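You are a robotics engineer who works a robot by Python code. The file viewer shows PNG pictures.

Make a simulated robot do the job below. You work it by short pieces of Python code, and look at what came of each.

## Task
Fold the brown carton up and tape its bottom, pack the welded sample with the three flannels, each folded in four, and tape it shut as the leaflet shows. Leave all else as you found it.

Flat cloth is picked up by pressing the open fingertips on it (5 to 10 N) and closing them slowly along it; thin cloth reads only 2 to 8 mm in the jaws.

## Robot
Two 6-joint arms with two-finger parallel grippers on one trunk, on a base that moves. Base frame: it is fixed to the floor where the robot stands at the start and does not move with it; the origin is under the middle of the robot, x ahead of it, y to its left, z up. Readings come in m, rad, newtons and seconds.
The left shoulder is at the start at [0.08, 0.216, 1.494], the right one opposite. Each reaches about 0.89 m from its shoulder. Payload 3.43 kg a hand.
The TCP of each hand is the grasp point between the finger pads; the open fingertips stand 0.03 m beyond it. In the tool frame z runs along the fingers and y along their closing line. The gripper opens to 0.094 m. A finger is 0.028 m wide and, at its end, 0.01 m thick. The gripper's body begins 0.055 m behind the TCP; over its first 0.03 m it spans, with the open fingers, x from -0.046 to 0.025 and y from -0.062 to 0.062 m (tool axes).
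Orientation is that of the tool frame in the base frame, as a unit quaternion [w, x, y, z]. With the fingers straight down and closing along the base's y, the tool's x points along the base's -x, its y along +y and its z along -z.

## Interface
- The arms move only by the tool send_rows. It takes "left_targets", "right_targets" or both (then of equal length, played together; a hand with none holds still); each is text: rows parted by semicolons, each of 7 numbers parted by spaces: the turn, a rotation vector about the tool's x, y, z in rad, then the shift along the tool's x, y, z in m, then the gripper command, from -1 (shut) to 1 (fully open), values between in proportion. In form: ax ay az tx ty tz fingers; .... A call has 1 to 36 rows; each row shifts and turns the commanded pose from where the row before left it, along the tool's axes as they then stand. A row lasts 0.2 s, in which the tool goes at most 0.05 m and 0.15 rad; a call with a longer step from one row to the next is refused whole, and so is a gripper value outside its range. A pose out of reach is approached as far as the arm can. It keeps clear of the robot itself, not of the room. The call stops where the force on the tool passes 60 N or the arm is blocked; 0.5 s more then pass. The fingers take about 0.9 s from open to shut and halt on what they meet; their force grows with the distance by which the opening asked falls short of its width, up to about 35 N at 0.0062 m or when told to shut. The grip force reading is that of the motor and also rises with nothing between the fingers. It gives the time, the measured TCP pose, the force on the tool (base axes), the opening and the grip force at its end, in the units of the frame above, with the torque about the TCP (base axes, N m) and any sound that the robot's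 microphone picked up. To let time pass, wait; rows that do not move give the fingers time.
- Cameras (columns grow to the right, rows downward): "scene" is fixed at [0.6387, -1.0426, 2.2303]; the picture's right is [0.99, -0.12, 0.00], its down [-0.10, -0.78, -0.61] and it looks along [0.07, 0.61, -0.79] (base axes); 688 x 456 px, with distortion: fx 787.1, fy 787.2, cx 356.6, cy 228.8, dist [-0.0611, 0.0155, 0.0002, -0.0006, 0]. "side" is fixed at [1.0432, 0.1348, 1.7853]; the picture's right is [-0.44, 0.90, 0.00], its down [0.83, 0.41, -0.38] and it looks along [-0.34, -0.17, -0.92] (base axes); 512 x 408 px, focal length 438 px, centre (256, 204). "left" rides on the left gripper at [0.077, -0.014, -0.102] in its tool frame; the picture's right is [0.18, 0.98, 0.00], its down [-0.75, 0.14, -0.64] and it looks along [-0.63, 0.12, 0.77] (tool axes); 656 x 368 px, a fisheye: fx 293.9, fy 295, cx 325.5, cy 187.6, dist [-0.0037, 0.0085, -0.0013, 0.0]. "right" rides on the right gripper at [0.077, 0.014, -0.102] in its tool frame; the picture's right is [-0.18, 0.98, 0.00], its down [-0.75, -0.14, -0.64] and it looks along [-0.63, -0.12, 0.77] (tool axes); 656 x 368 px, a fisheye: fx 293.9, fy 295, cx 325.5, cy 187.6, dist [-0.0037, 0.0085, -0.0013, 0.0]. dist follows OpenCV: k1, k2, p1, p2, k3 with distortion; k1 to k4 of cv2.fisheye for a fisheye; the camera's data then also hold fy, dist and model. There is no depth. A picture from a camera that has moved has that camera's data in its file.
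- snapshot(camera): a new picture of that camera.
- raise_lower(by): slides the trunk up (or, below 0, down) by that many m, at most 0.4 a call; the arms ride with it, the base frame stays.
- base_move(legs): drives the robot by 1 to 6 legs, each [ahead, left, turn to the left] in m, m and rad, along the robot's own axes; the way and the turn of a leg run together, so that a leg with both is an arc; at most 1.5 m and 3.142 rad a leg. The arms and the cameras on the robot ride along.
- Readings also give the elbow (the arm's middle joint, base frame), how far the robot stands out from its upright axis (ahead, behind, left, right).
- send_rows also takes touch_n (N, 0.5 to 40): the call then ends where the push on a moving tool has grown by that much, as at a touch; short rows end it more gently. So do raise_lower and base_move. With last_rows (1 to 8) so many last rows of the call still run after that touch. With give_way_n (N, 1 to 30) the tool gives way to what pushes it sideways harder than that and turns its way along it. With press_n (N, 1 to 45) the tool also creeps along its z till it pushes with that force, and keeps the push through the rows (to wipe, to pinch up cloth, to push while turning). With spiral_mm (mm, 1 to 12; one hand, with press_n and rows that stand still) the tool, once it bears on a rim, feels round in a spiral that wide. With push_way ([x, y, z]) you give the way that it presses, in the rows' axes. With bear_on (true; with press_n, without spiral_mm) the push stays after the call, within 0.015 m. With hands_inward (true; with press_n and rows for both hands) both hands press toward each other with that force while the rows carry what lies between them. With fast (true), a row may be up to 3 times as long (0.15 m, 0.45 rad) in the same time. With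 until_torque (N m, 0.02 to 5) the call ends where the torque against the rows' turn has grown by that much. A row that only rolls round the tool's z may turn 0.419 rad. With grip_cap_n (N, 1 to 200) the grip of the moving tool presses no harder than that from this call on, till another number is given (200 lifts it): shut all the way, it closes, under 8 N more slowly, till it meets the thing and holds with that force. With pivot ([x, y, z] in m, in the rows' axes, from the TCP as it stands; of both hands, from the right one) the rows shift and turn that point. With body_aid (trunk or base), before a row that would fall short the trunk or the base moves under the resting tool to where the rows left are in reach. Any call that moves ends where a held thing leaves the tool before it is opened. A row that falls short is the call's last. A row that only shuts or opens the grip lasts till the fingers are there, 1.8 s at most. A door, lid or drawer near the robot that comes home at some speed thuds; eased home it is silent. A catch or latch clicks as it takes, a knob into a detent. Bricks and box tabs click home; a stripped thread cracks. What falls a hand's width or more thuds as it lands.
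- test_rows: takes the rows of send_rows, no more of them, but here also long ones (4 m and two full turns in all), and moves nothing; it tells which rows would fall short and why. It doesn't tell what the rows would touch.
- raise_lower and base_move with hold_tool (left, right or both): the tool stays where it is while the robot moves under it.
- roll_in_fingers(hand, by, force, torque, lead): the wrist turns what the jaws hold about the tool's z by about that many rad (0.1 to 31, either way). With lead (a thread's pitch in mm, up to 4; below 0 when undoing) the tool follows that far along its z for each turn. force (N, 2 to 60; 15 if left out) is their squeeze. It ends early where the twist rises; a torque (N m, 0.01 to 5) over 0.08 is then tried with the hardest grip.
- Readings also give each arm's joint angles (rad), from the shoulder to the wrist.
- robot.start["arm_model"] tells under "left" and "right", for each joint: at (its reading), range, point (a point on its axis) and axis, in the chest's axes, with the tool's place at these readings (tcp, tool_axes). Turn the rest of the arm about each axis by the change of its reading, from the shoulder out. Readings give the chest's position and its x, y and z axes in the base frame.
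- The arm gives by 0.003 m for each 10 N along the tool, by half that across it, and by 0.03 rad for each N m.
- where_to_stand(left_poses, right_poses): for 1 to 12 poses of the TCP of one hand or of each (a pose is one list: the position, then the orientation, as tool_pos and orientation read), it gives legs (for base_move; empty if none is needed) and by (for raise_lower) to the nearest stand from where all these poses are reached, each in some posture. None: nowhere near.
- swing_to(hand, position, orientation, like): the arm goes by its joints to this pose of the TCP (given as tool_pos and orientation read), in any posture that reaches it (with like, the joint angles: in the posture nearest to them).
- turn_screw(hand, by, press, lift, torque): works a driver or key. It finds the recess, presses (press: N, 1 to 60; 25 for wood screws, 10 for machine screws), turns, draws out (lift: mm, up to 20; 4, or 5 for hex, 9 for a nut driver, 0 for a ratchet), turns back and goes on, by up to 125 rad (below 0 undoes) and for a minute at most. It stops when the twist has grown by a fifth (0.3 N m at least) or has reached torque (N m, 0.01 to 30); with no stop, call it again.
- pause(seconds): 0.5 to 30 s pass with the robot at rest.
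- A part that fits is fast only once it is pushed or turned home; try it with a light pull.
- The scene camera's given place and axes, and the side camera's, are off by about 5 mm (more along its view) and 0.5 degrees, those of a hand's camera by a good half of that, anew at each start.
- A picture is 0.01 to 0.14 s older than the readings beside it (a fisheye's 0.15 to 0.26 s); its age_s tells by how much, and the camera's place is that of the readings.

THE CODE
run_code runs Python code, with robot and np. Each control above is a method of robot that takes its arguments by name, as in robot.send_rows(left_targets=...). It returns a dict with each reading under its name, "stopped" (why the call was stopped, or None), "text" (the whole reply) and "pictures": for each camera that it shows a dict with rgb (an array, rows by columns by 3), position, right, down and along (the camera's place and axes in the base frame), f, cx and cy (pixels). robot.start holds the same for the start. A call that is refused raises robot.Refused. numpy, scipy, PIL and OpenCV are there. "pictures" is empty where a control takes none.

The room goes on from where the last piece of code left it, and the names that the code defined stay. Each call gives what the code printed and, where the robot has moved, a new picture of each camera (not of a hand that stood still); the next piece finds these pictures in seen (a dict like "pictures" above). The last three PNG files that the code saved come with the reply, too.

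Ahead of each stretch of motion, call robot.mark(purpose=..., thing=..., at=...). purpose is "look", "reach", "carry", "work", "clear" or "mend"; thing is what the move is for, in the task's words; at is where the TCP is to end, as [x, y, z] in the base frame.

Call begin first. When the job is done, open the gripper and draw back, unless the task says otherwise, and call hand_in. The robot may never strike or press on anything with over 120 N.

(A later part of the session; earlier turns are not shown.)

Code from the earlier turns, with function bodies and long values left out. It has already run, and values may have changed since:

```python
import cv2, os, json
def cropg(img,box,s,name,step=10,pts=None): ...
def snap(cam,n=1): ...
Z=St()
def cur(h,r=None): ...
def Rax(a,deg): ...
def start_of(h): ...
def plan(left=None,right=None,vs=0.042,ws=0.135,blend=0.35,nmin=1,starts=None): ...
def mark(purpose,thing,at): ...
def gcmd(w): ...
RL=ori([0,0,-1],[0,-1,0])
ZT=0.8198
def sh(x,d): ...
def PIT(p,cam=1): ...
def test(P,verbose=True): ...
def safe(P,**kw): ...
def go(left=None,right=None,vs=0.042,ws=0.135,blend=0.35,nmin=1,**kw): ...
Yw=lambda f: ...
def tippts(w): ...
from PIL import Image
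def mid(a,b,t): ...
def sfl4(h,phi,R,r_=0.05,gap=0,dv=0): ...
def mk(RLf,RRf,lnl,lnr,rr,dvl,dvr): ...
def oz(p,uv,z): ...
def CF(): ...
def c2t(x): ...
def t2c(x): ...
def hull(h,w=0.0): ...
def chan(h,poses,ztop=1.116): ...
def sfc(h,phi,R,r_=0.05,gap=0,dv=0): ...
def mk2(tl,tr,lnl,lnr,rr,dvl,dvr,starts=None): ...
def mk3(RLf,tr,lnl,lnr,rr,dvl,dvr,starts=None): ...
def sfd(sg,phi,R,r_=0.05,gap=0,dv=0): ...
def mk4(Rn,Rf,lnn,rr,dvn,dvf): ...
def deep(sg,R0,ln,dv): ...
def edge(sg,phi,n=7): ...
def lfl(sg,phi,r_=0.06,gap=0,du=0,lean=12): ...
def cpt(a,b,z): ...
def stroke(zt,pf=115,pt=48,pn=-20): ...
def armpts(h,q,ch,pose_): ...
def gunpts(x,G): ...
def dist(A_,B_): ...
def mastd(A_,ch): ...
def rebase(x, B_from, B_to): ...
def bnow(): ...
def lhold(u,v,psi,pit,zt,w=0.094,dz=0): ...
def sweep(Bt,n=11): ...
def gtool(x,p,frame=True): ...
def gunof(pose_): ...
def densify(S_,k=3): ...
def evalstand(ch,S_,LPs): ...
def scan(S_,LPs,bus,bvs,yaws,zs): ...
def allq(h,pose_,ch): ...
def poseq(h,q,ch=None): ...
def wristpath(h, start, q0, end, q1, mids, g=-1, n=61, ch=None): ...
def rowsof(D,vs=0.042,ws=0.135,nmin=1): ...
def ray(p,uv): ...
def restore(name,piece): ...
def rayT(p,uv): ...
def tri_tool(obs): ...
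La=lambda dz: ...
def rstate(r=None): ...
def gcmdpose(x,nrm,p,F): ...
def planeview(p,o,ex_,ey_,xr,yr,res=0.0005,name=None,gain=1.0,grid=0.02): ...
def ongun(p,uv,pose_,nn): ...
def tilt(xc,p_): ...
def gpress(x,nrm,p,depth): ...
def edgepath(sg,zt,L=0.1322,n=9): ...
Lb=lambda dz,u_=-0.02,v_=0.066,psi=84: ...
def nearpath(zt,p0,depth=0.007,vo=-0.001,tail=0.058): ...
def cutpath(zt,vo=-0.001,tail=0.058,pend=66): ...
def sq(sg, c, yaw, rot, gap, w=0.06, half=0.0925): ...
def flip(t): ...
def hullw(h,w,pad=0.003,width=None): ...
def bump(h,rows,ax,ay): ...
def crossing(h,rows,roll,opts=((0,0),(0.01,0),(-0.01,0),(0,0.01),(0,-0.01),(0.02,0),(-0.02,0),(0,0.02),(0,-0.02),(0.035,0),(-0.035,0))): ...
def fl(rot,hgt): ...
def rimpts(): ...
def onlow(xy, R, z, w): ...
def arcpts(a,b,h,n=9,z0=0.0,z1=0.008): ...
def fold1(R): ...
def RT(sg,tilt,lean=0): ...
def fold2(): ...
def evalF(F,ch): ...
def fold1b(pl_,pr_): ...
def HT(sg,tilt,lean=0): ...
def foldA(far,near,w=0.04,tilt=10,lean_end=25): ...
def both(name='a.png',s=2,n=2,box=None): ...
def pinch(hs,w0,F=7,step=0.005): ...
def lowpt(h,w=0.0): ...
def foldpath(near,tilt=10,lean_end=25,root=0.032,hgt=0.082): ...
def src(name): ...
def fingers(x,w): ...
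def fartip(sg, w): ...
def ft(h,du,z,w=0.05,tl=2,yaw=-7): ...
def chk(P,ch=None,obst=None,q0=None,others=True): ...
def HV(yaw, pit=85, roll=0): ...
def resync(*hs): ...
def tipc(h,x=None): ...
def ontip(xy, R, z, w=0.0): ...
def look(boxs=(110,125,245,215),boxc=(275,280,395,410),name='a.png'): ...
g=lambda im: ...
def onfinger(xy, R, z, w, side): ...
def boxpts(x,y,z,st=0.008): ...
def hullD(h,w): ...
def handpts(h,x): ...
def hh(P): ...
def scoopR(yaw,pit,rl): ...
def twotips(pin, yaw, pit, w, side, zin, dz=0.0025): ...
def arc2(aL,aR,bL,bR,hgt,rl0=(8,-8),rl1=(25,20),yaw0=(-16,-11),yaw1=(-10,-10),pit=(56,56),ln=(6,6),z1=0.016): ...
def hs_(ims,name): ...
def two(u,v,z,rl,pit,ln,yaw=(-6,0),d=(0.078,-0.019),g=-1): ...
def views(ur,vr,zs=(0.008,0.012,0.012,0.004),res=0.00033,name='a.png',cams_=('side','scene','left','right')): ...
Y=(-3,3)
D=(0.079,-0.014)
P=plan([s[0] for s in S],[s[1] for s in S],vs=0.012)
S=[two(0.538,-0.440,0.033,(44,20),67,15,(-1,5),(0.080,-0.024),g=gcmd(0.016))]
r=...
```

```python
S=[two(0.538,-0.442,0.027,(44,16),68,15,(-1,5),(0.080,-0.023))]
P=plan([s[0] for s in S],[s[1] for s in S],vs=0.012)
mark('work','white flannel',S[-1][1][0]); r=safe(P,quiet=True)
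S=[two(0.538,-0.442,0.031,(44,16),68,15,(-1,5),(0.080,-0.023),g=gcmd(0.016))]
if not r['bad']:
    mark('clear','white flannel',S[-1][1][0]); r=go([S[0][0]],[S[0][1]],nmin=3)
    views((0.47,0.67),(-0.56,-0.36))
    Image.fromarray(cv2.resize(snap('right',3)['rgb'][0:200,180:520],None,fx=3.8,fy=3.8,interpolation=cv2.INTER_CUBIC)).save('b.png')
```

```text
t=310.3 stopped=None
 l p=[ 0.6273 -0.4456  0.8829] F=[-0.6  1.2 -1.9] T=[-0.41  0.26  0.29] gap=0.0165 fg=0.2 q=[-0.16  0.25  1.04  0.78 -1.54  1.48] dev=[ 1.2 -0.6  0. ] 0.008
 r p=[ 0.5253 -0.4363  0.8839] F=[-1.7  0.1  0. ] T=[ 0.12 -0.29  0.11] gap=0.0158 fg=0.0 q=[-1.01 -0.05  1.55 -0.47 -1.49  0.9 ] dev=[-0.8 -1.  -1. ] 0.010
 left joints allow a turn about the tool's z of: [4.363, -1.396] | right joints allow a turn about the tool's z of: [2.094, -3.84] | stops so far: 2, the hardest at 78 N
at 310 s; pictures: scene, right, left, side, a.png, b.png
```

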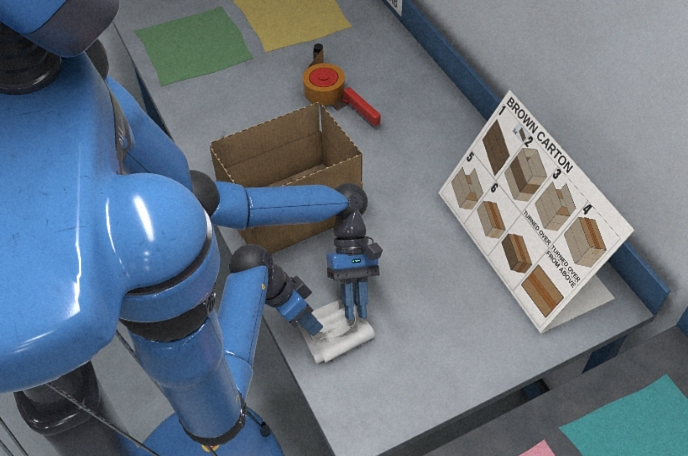

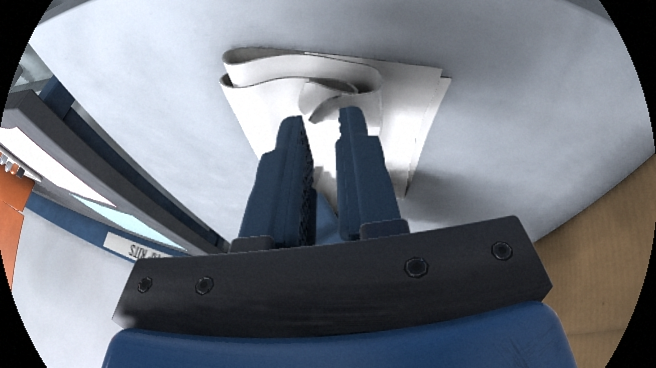

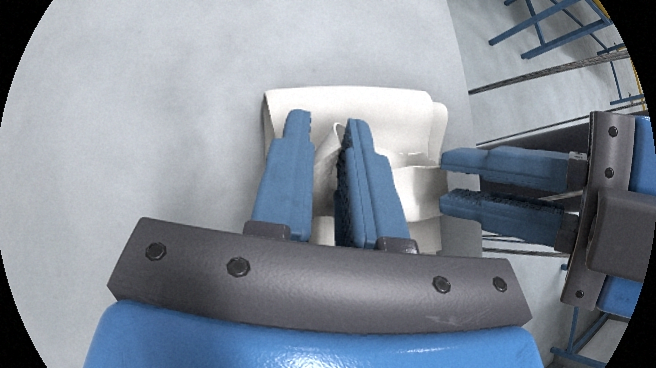

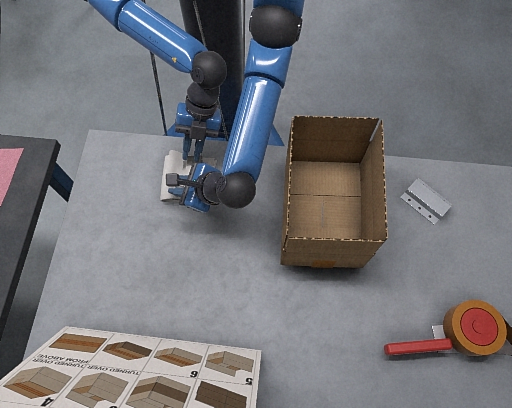

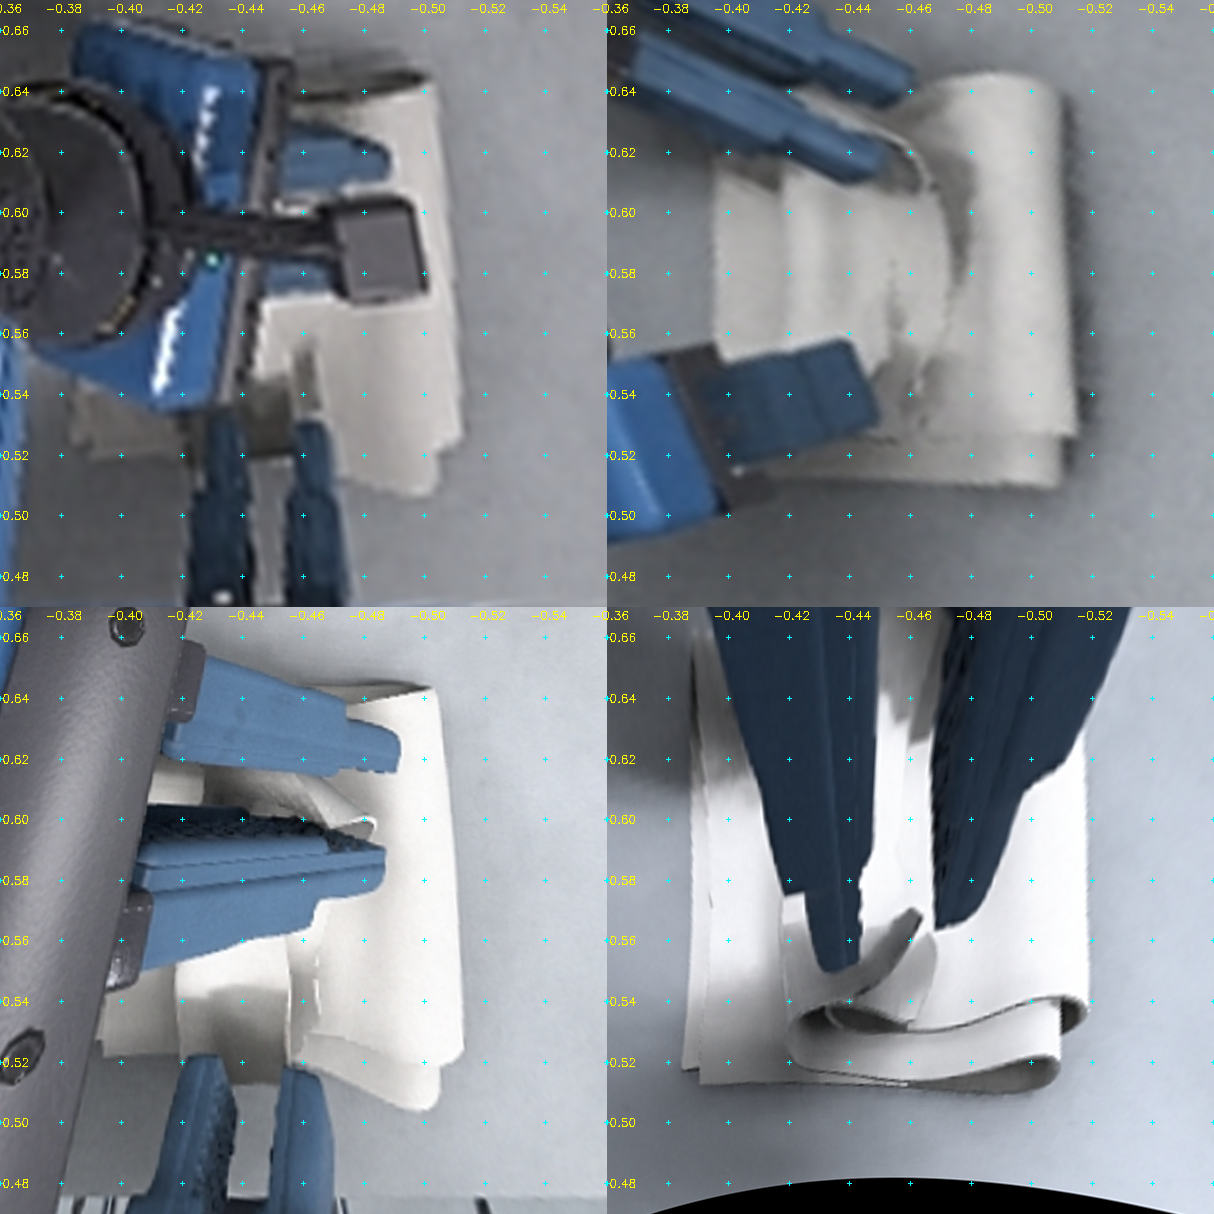

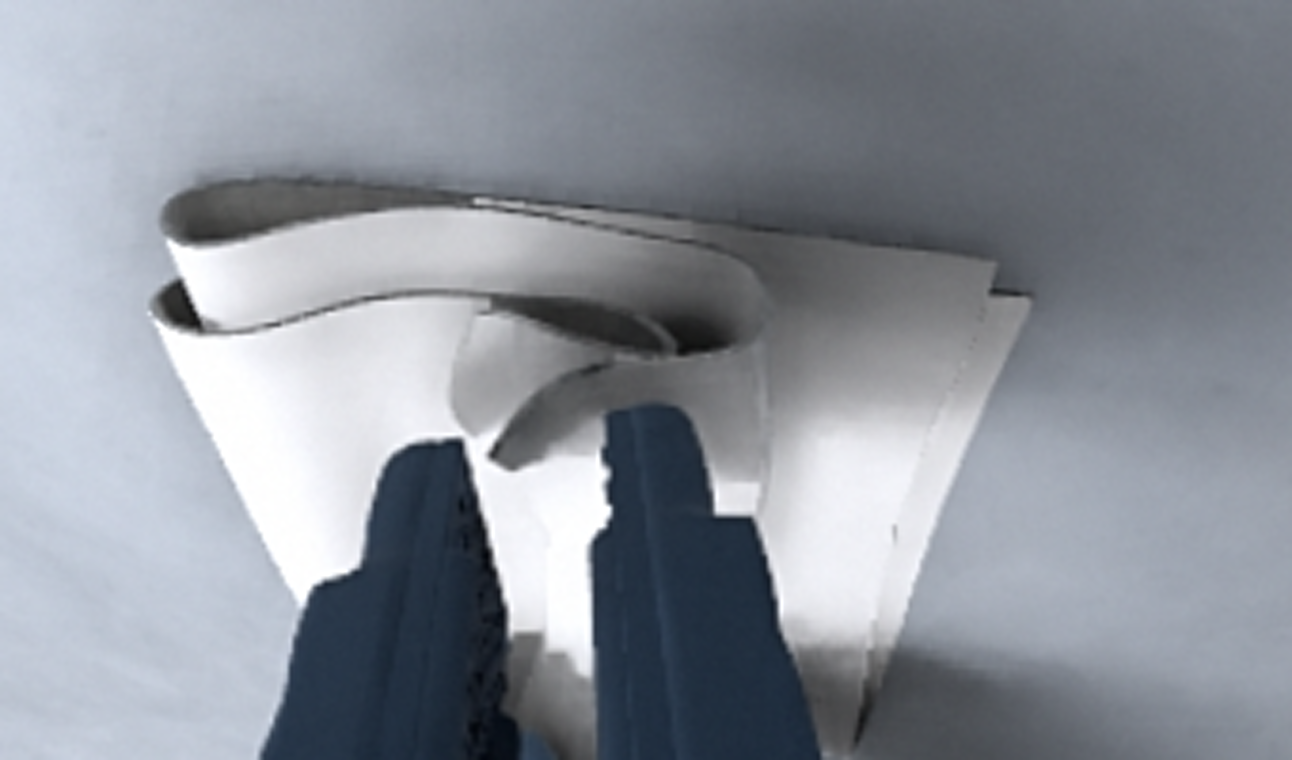

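```python
resync()
def sw(v,z,uR=0.545,uL=0.622,rl=-16,w=0.066,rlL=4,wL=0.008,pit=62,dvL=-0.020):
    R=Rax('z',2)@Rax('u',-rl)@PIT(pit); c=R@np.array([0,-w/2,0.03]); X=tippts(w); X=X[X[:,1]<0]@R.T
    xr=(np.array([uR-c[0],v-c[1],ZT+z-X[:,2].min()]),R,gcmd(w))
    xl=ontip((uL,v+dvL),Rax('u',-rlL)@Rax('v',12)@RL,ZT+z,wL); return xl,xr
S=[sw(-0.468,0.040,0.542,0.622,6,0.03,36,0.02,66,-0.012),sw(-0.484,0.034,rl=-12,w=0.06,rlL=12,wL=0.012,dvL=-0.024),sw(-0.484,0.011,dvL=-0.020)]
S2=[sw(-0.462,0.011,dvL=-0.018),sw(-0.43,0.016,dvL=-0.018),sw(-0.395,0.020,dvL=-0.018)]
P=plan([s[0] for s in S+S2],[s[1] for s in S+S2],vs=0.012); chk(P); print(hh(P).min()); test(P)
P=plan([s[0] for s in S],[s[1] for s in S],vs=0.016)
mark('work','white flannel',S[-1][1][0]); r=safe(P)
if not r['bad']:
    views((0.47,0.67),(-0.56,-0.36))
    Image.fromarray(cv2.resize(snap('right',3)['rgb'][30:230,160:520],None,fx=3.6,fy=3.6,interpolation=cv2.INTER_CUBIC)).save('b.png')
```

```text
left mar [1.33 1.35 0.96 2.11 0.39 0.92]  min|q6| 1.50 maxdq 0.11 Dmax 0.633 end [-0.37  0.23  1.22  0.14 -1.62  1.93] | carton 0.058@0 mast 0.083 lowest 0.0110
right mar [0.87 0.84 0.78 2.4  0.55 1.89]  min|q6| 0.88 maxdq 0.13 Dmax 0.532 end [-0.98 -0.14  1.6  -0.29 -0.98  1.11] | carton 0.108@16 mast 0.037 lowest 0.0110
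arms 0.010@2 of 17 (end 0.014)
0.021
TEST: every row is in reach
t=312.8 stopped=None
 l p=[ 0.6278 -0.5023  0.8633] F=[-1.5 -0.6  0.6] T=[ 0.2  -0.31  0.22] gap=0.0077 fg=0.1 q=[-0.55  0.38  0.97  0.17 -1.5   2.09] dev=[-0.4 -0.4  0.7] 0.007
 r p=[ 0.5299 -0.4599  0.8735] F=[-0.7 -0.7 -0.1] T=[ 0.08 -0.05  0.01] gap=0.0650 fg=0.0 q=[-0.76 -0.31  1.73 -0.17 -0.88  0.86] dev=[-0.2  0.2  0.6] 0.008
 left joints allow a turn about the tool's z of: [5.061, -0.873] | right joints allow a turn about the tool's z of: [2.094, -3.84] | stops so far: 2, the hardest at 78 N
at 313 s; pictures: scene, right, left, side, a.png, b.png
```

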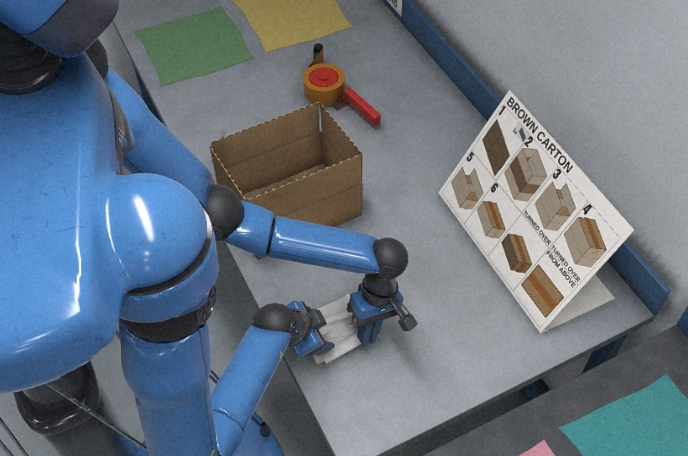

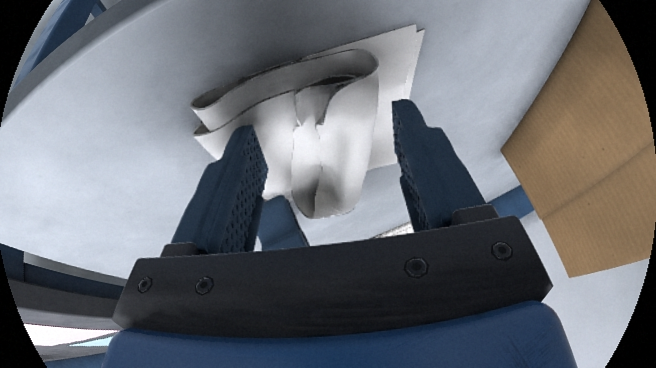

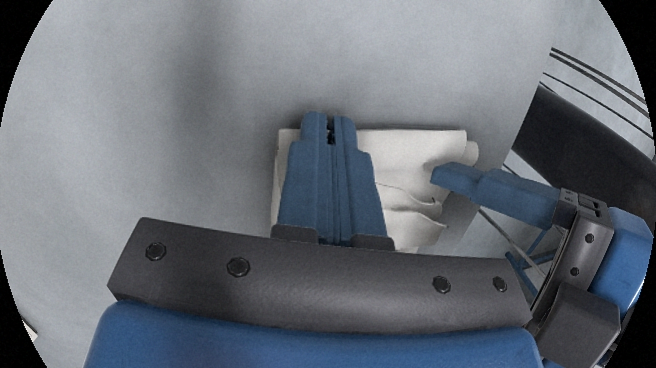

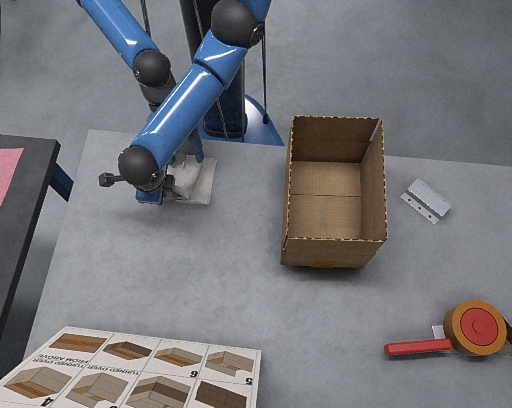

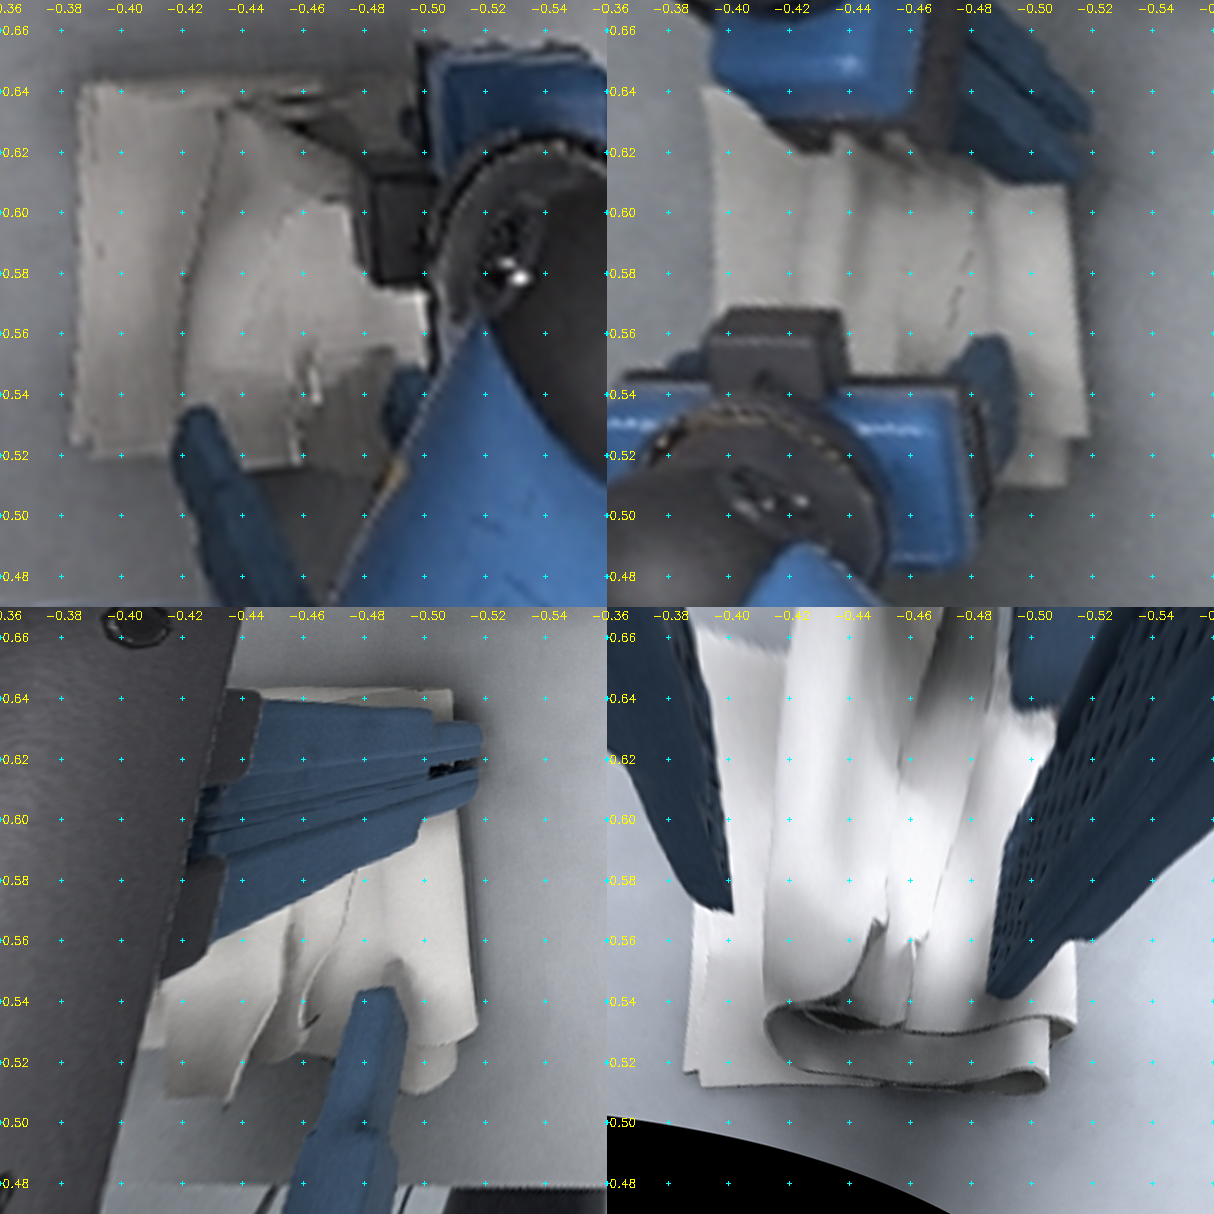

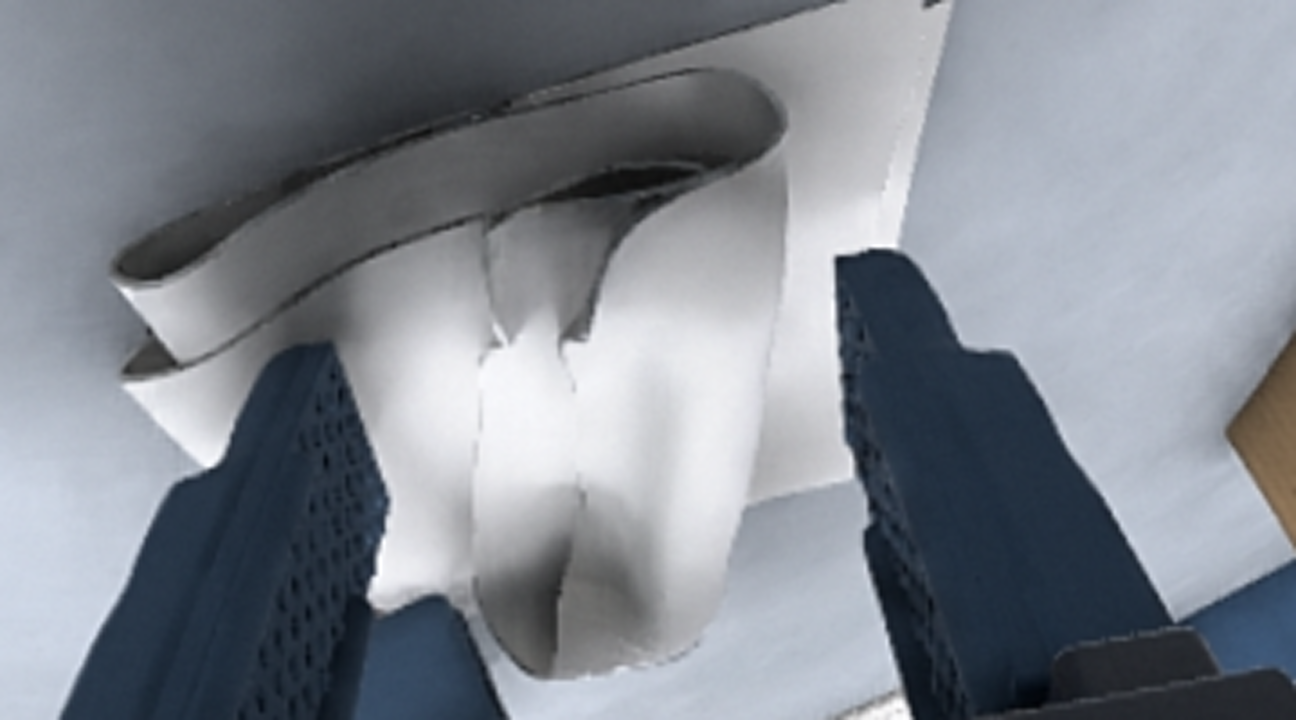

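```python
def sw2(v,zR,zL,dvL=-0.018): return sw(v,zL,dvL=dvL)[0],sw(v,zR)[1]
S2=[sw2(-0.476,0.0105,0.016,-0.020),sw2(-0.456,0.0105,0.015),sw2(-0.44,0.016,0.018),sw2(-0.42,0.021,0.021),sw2(-0.392,0.022,0.022)]
P=plan([s[0] for s in S2],[s[1] for s in S2],vs=0.010)
mark('work','white flannel',S2[-1][1][0]); r=safe(P)
if not r['bad']:
    views((0.47,0.67),(-0.54,-0.34))
    Image.fromarray(cv2.resize(snap('right',3)['rgb'][30:230,100:460],None,fx=3.6,fy=3.6,interpolation=cv2.INTER_CUBIC)).save('b.png')
```

```text
t=315.7 stopped=None
 l p=[ 0.6279 -0.4074  0.8735] F=[ 0.1  0.2 -0.6] T=[-0.01  0.04  0.22] gap=0.0077 fg=0.2 q=[-0.36  0.23  1.23  0.14 -1.64  1.92] dev=[-0.4  0.6 -0.1] 0.008
 r p=[ 0.5294 -0.3677  0.8838] F=[-1.5 -1.7 -0.6] T=[ 0.45 -0.17  0.14] gap=0.0650 fg=0.1 q=[-0.99 -0.13  1.6  -0.29 -0.99  1.11] dev=[-0.6  0.4 -0.1] 0.008
 left joints allow a turn about the tool's z of: [4.887, -1.047] | right joints allow a turn about the tool's z of: [1.745, -4.014] | stops so far: 2, the hardest at 78 N
at 316 s; pictures: scene, right, left, side, a.png, b.png
```

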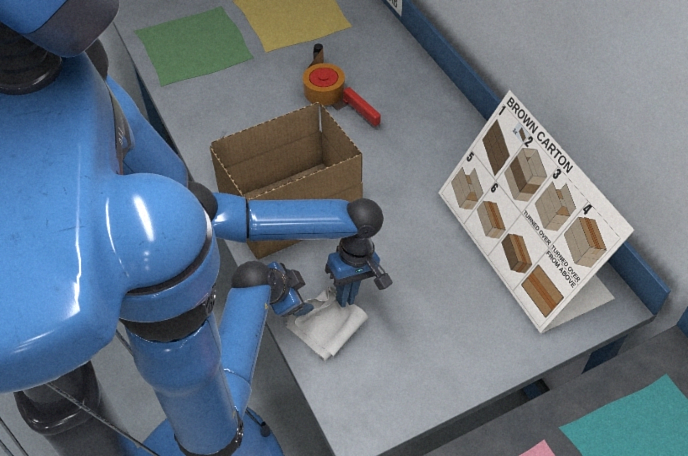

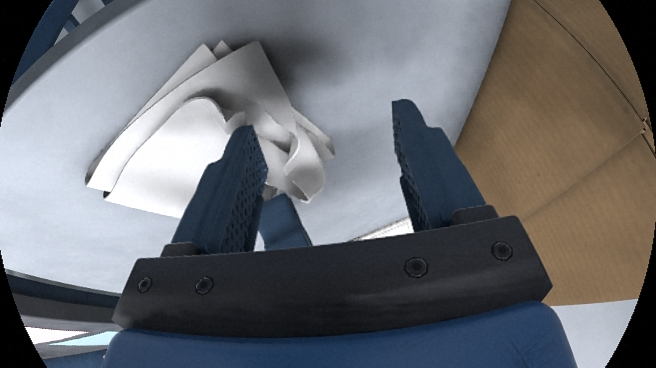

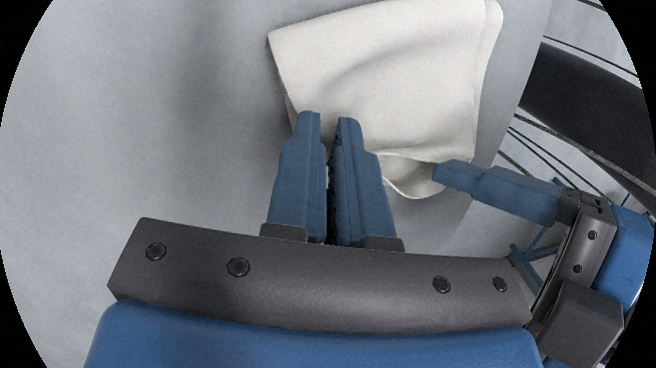

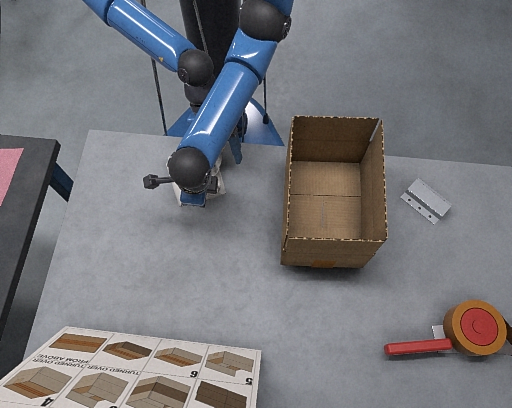

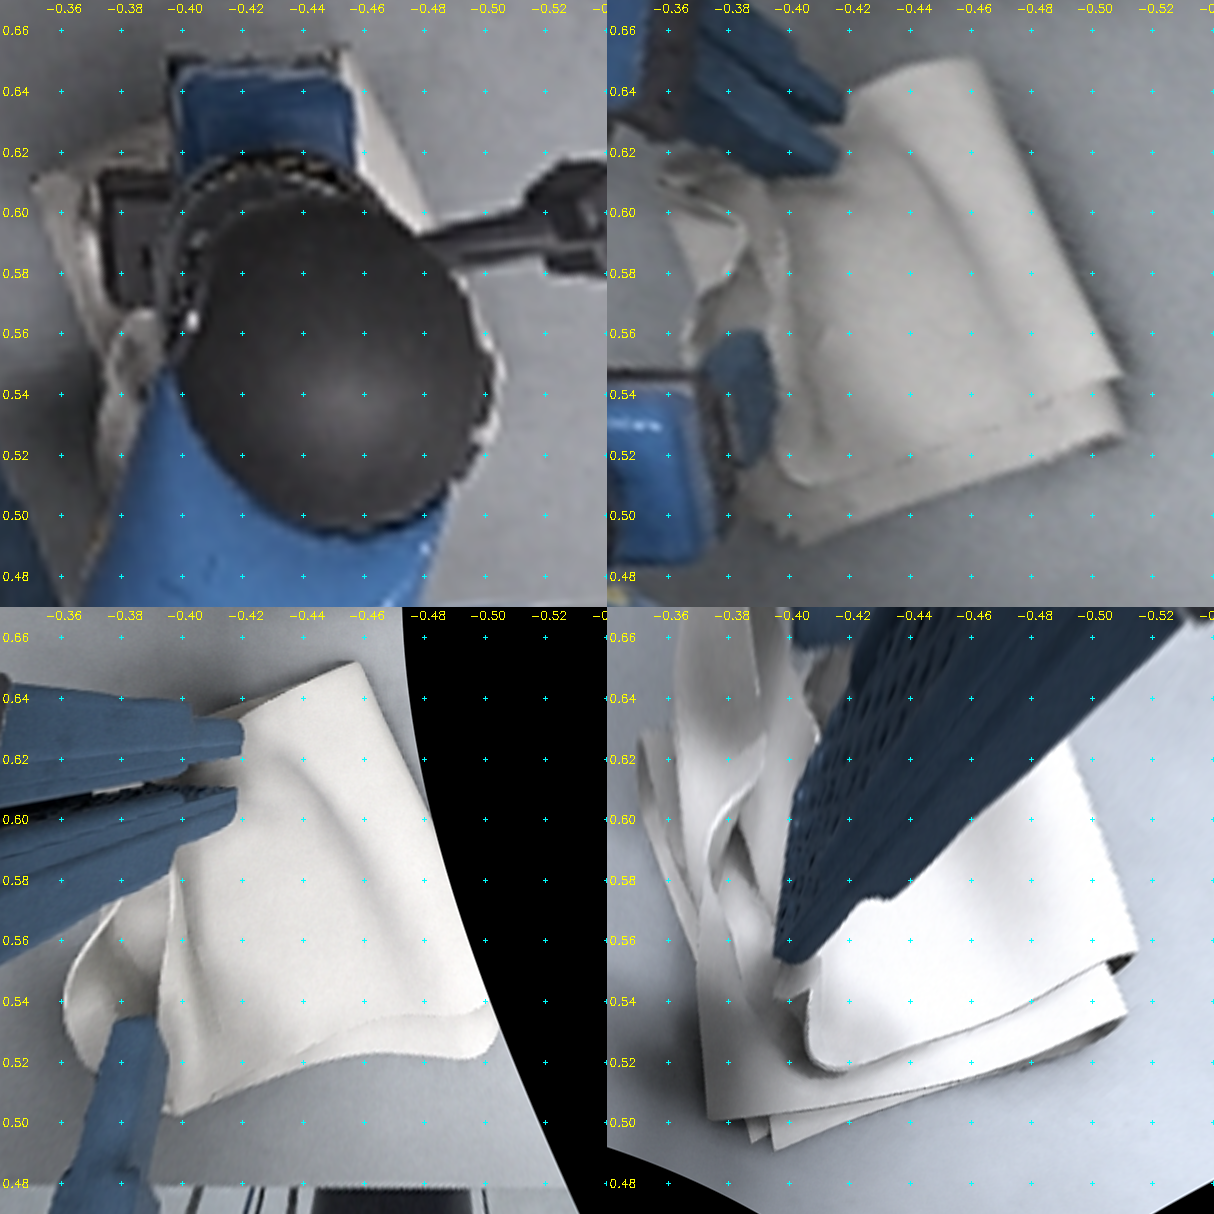

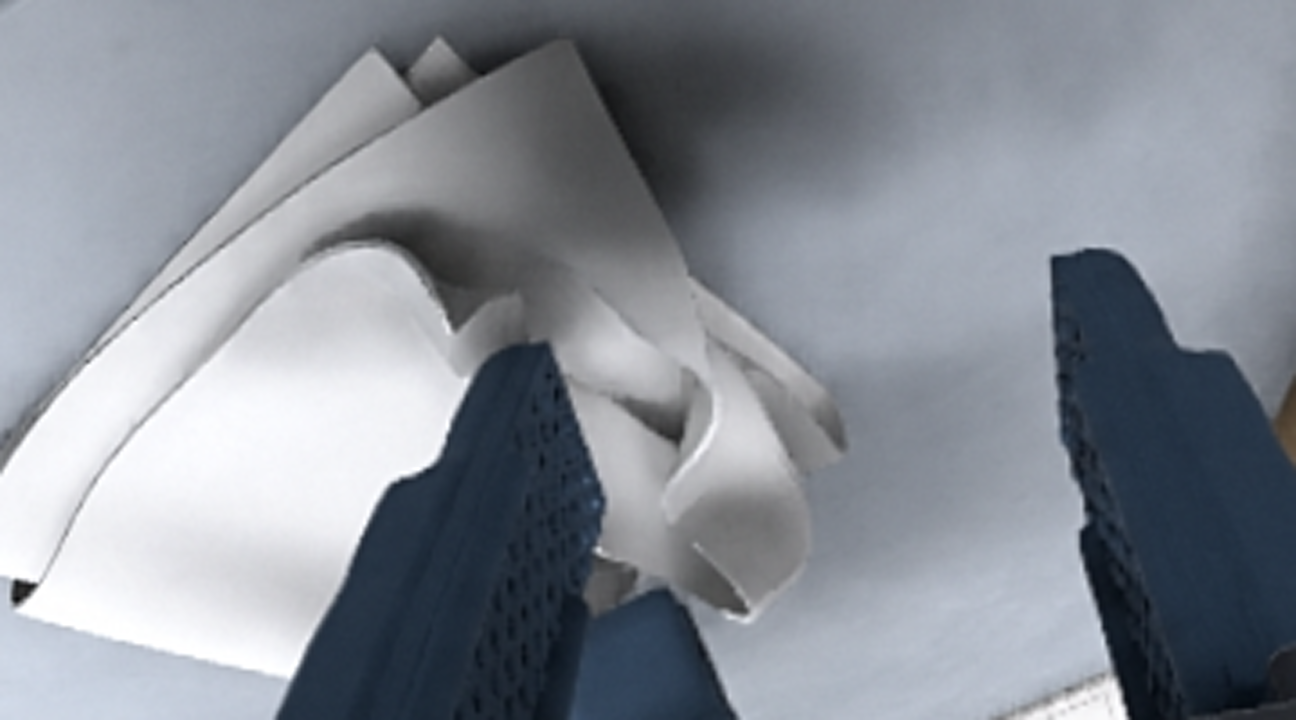

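```python
pr=snap('right',5); pl=snap('left',5); pc=snap('scene',5)
cropg(pr['rgb'],(170,30,350,220),6,'a.png',step=20); cropg(pl['rgb'],(340,110,500,220),8,'b.png',step=20); cropg(pc['rgb'],(280,280,375,365),11,'c.png')
print(tipc('left'),[f[f[:,2].argmin()] for f in fingers(cur('right'),0.065)])
```

```text
[ 0.6214 -0.4095  0.8443] [array([ 0.5294, -0.3264,  0.8611]), array([ 0.5319, -0.3958,  0.8419])]
at 316 s; pictures: a.png, b.png, c.png
```

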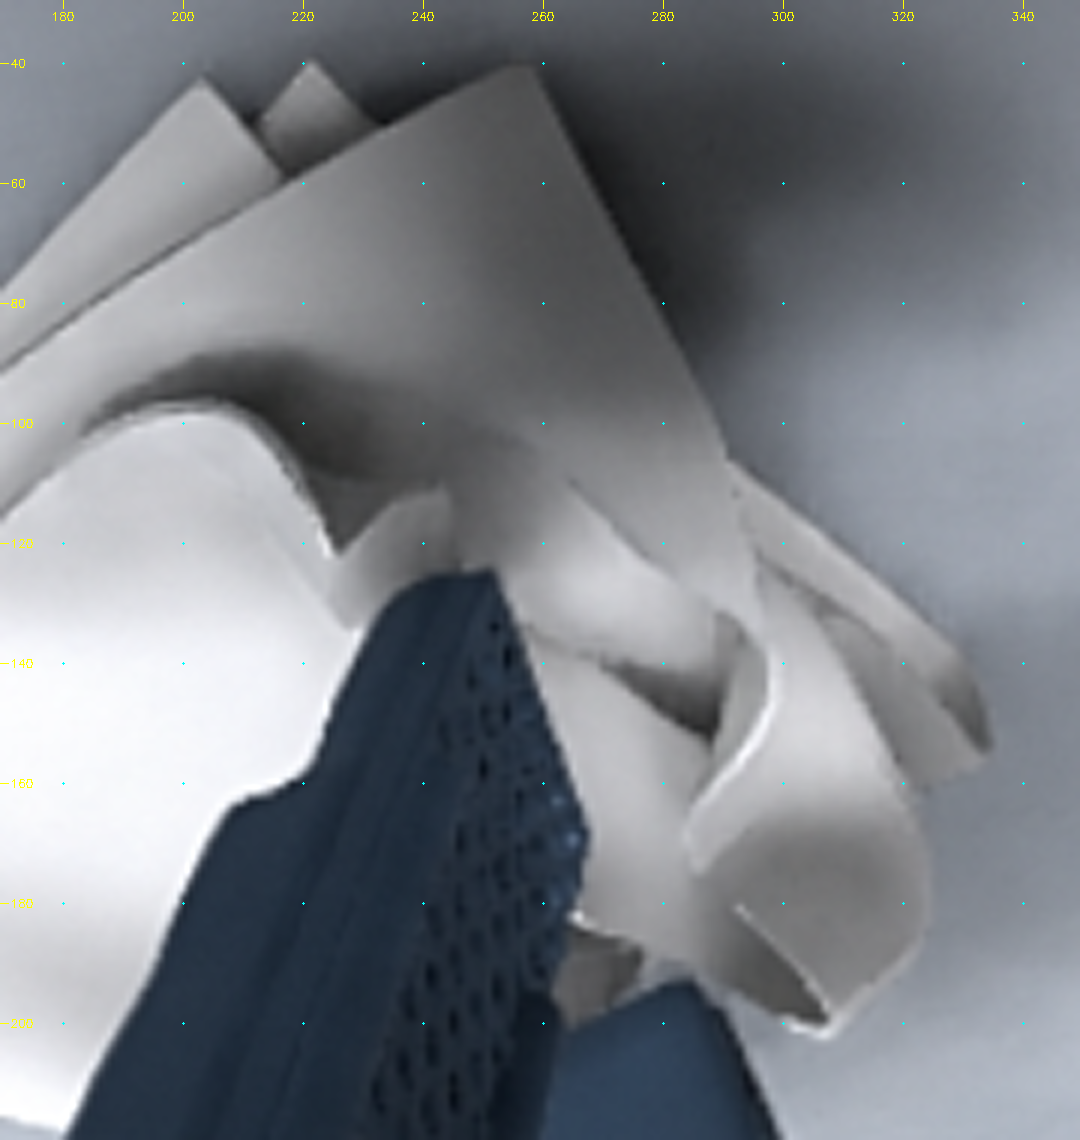

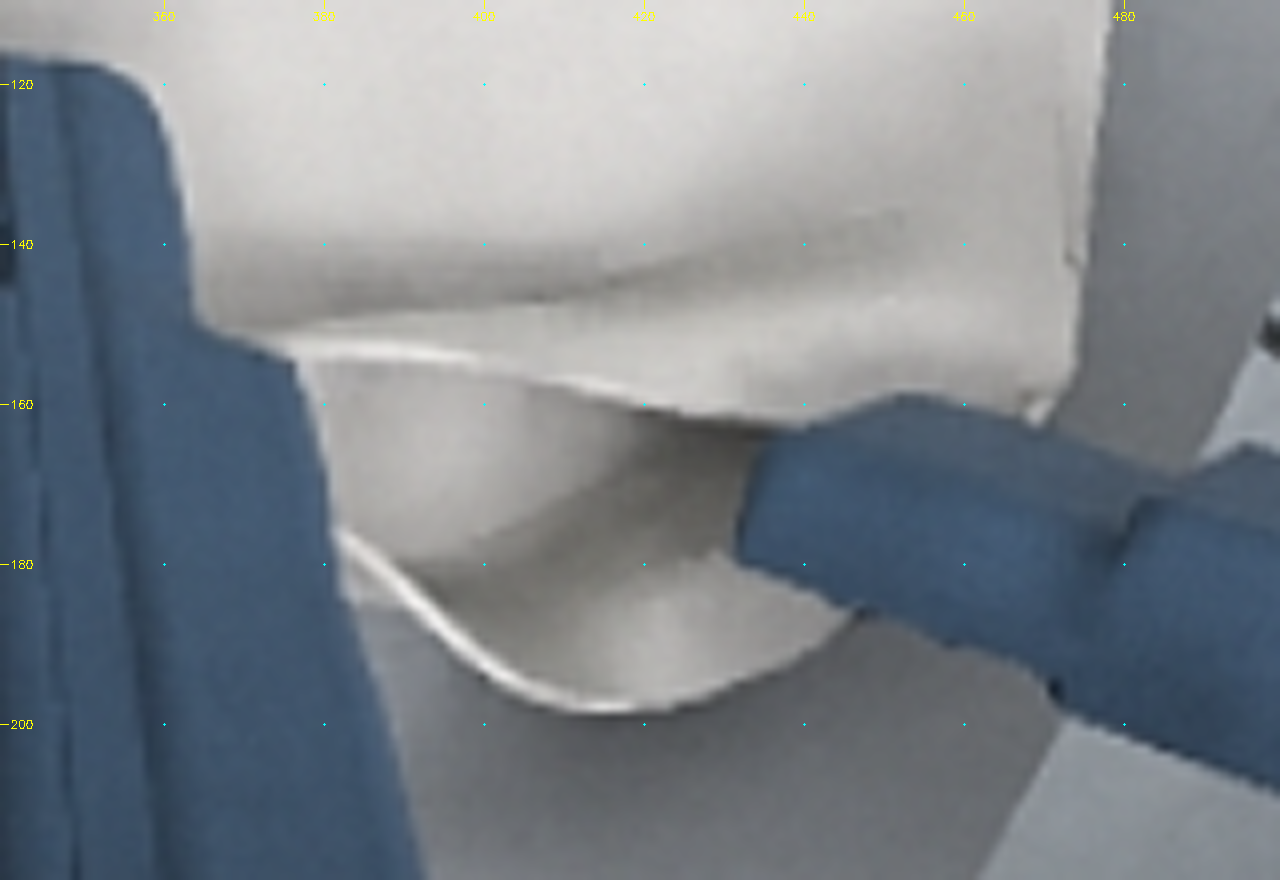

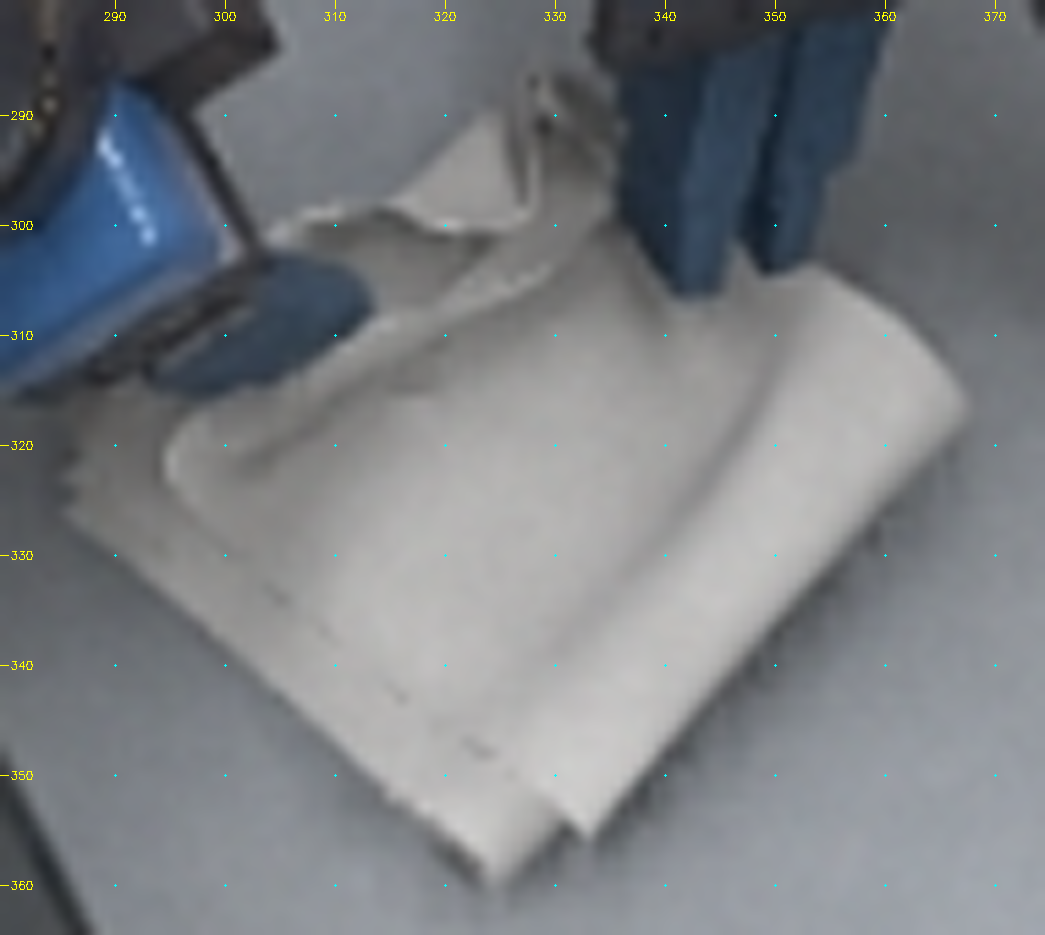

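```python
W={h:[sh(start_of(h)[:2]+(Z.g[h],),d) for d in D_] for h,D_ in(('left',([-0.010,0.018,0.004],[-0.020,0.042,0.004])),('right',([-0.004,0.012,-0.002],[-0.009,0.028,-0.002])))}
P=plan(W['left'],W['right'],vs=0.010); chk(P); print(hh(P).min())
mark('work','white flannel',W['right'][-1][0]); r=safe(P)
if not r['bad']:
    pr=snap('right',4); pl=snap('left',4); pc=snap('scene',4)
    cropg(pr['rgb'],(130,30,350,230),5.5,'a.png',step=20); cropg(pl['rgb'],(260,0,540,220),4.5,'b.png',step=20); cropg(pc['rgb'],(275,275,375,365),10,'c.png')
```

```text
left mar [1.51 1.28 1.19 2.72 0.32 1.08]  min|q6| 1.64 maxdq 0.03 Dmax 0.596 end [-0.28  0.13  1.38  0.12 -1.69  1.85] | carton 0.084@6 mast 0.087 lowest 0.0226
right mar [0.81 1.03 0.97 2.53 1.01 1.8 ]  min|q6| 0.98 maxdq 0.02 Dmax 0.540 end [-1.06 -0.08  1.54 -0.33 -1.    1.2 ] | carton 0.077@6 mast 0.029 lowest 0.0200
arms 0.002@6 of 7 (end 0.002)
0.011
TEST: right hand would fall short: row 6 (row 6: the arm would meet the robot's body; short by 0.004 m and 0.0 rad; no clear posture reaches the last pose from here; it does with the base 0.0 m ahead and 0.1 to the left; it does with the tool turned by [0.087, 0.209, 0.14] rad about the base axes; with body_aid the robot looks for a place from which the rows are in reach)
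not run
at 316 s; pictures: scene, side
```

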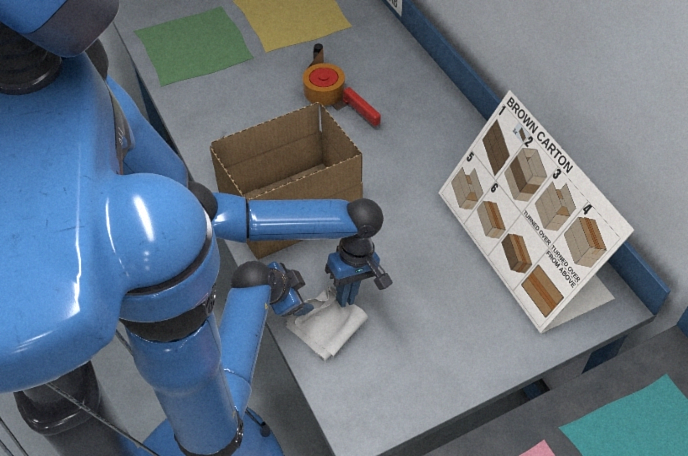

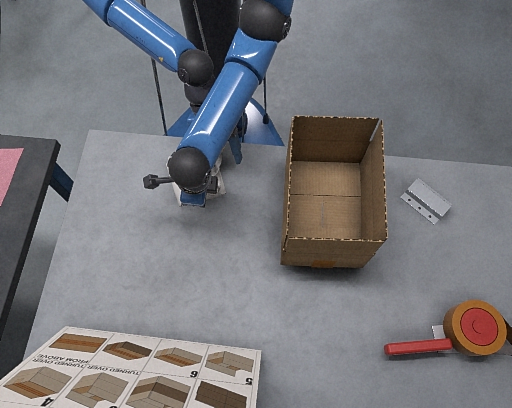

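```python
W={'left':[sh(start_of('left')[:2]+(Z.g['left'],),d) for d in([-0.007,0.018,0.004],[-0.014,0.042,0.004])],
   'right':[sw(-0.380,0.020,uR=0.541,rl=-21)[1],sw(-0.364,0.020,uR=0.537,rl=-26)[1]]}
P=plan(W['left'],W['right'],vs=0.010); chk(P); print(hh(P).min())
mark('work','white flannel',W['right'][-1][0]); r=safe(P)
if not r['bad']:
    pr=snap('right',4); pl=snap('left',4); pc=snap('scene',4)
    cropg(pr['rgb'],(110,30,350,230),5,'a.png',step=20); cropg(pl['rgb'],(260,0,540,220),4.5,'b.png',step=20); cropg(pc['rgb'],(275,275,375,365),10,'c.png')
```

```text
left mar [1.51 1.3  1.21 2.72 0.33 1.08]  min|q6| 1.64 maxdq 0.03 Dmax 0.596 end [-0.27  0.14  1.36  0.12 -1.68  1.84] | carton 0.084@6 mast 0.087 lowest 0.0226
right mar [0.88 1.   0.96 2.58 1.04 1.84]  min|q6| 0.82 maxdq 0.04 Dmax 0.529 end [-0.99 -0.15  1.59 -0.22 -0.82  1.16] | carton 0.083@6 mast 0.039 lowest 0.0200
arms 0.006@6 of 7 (end 0.006)
0.017
t=317.4 stopped=None
 l p=[ 0.6138 -0.3658  0.877 ] F=[-1.2  0.   0.7] T=[ 0.12 -0.24  0.05] gap=0.0077 fg=0.1 q=[-0.27  0.14  1.35  0.13 -1.69  1.84] dev=[-0.5  0.2 -0.6] 0.008
 r p=[ 0.5217 -0.3462  0.8864] F=[ 0.2 -1.   0.1] T=[ 0.21  0.21 -0.1 ] gap=0.0650 fg=0.0 q=[-0.99 -0.15  1.6  -0.22 -0.82  1.17] dev=[-0.6  0.2  0.2] 0.004
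 left joints allow a turn about the tool's z of: [4.712, -1.047] | right joints allow a turn about the tool's z of: [1.745, -4.189] | stops so far: 2, the hardest at 78 N
at 317 s; pictures: scene, right, left, side, a.png, b.png, c.png
```

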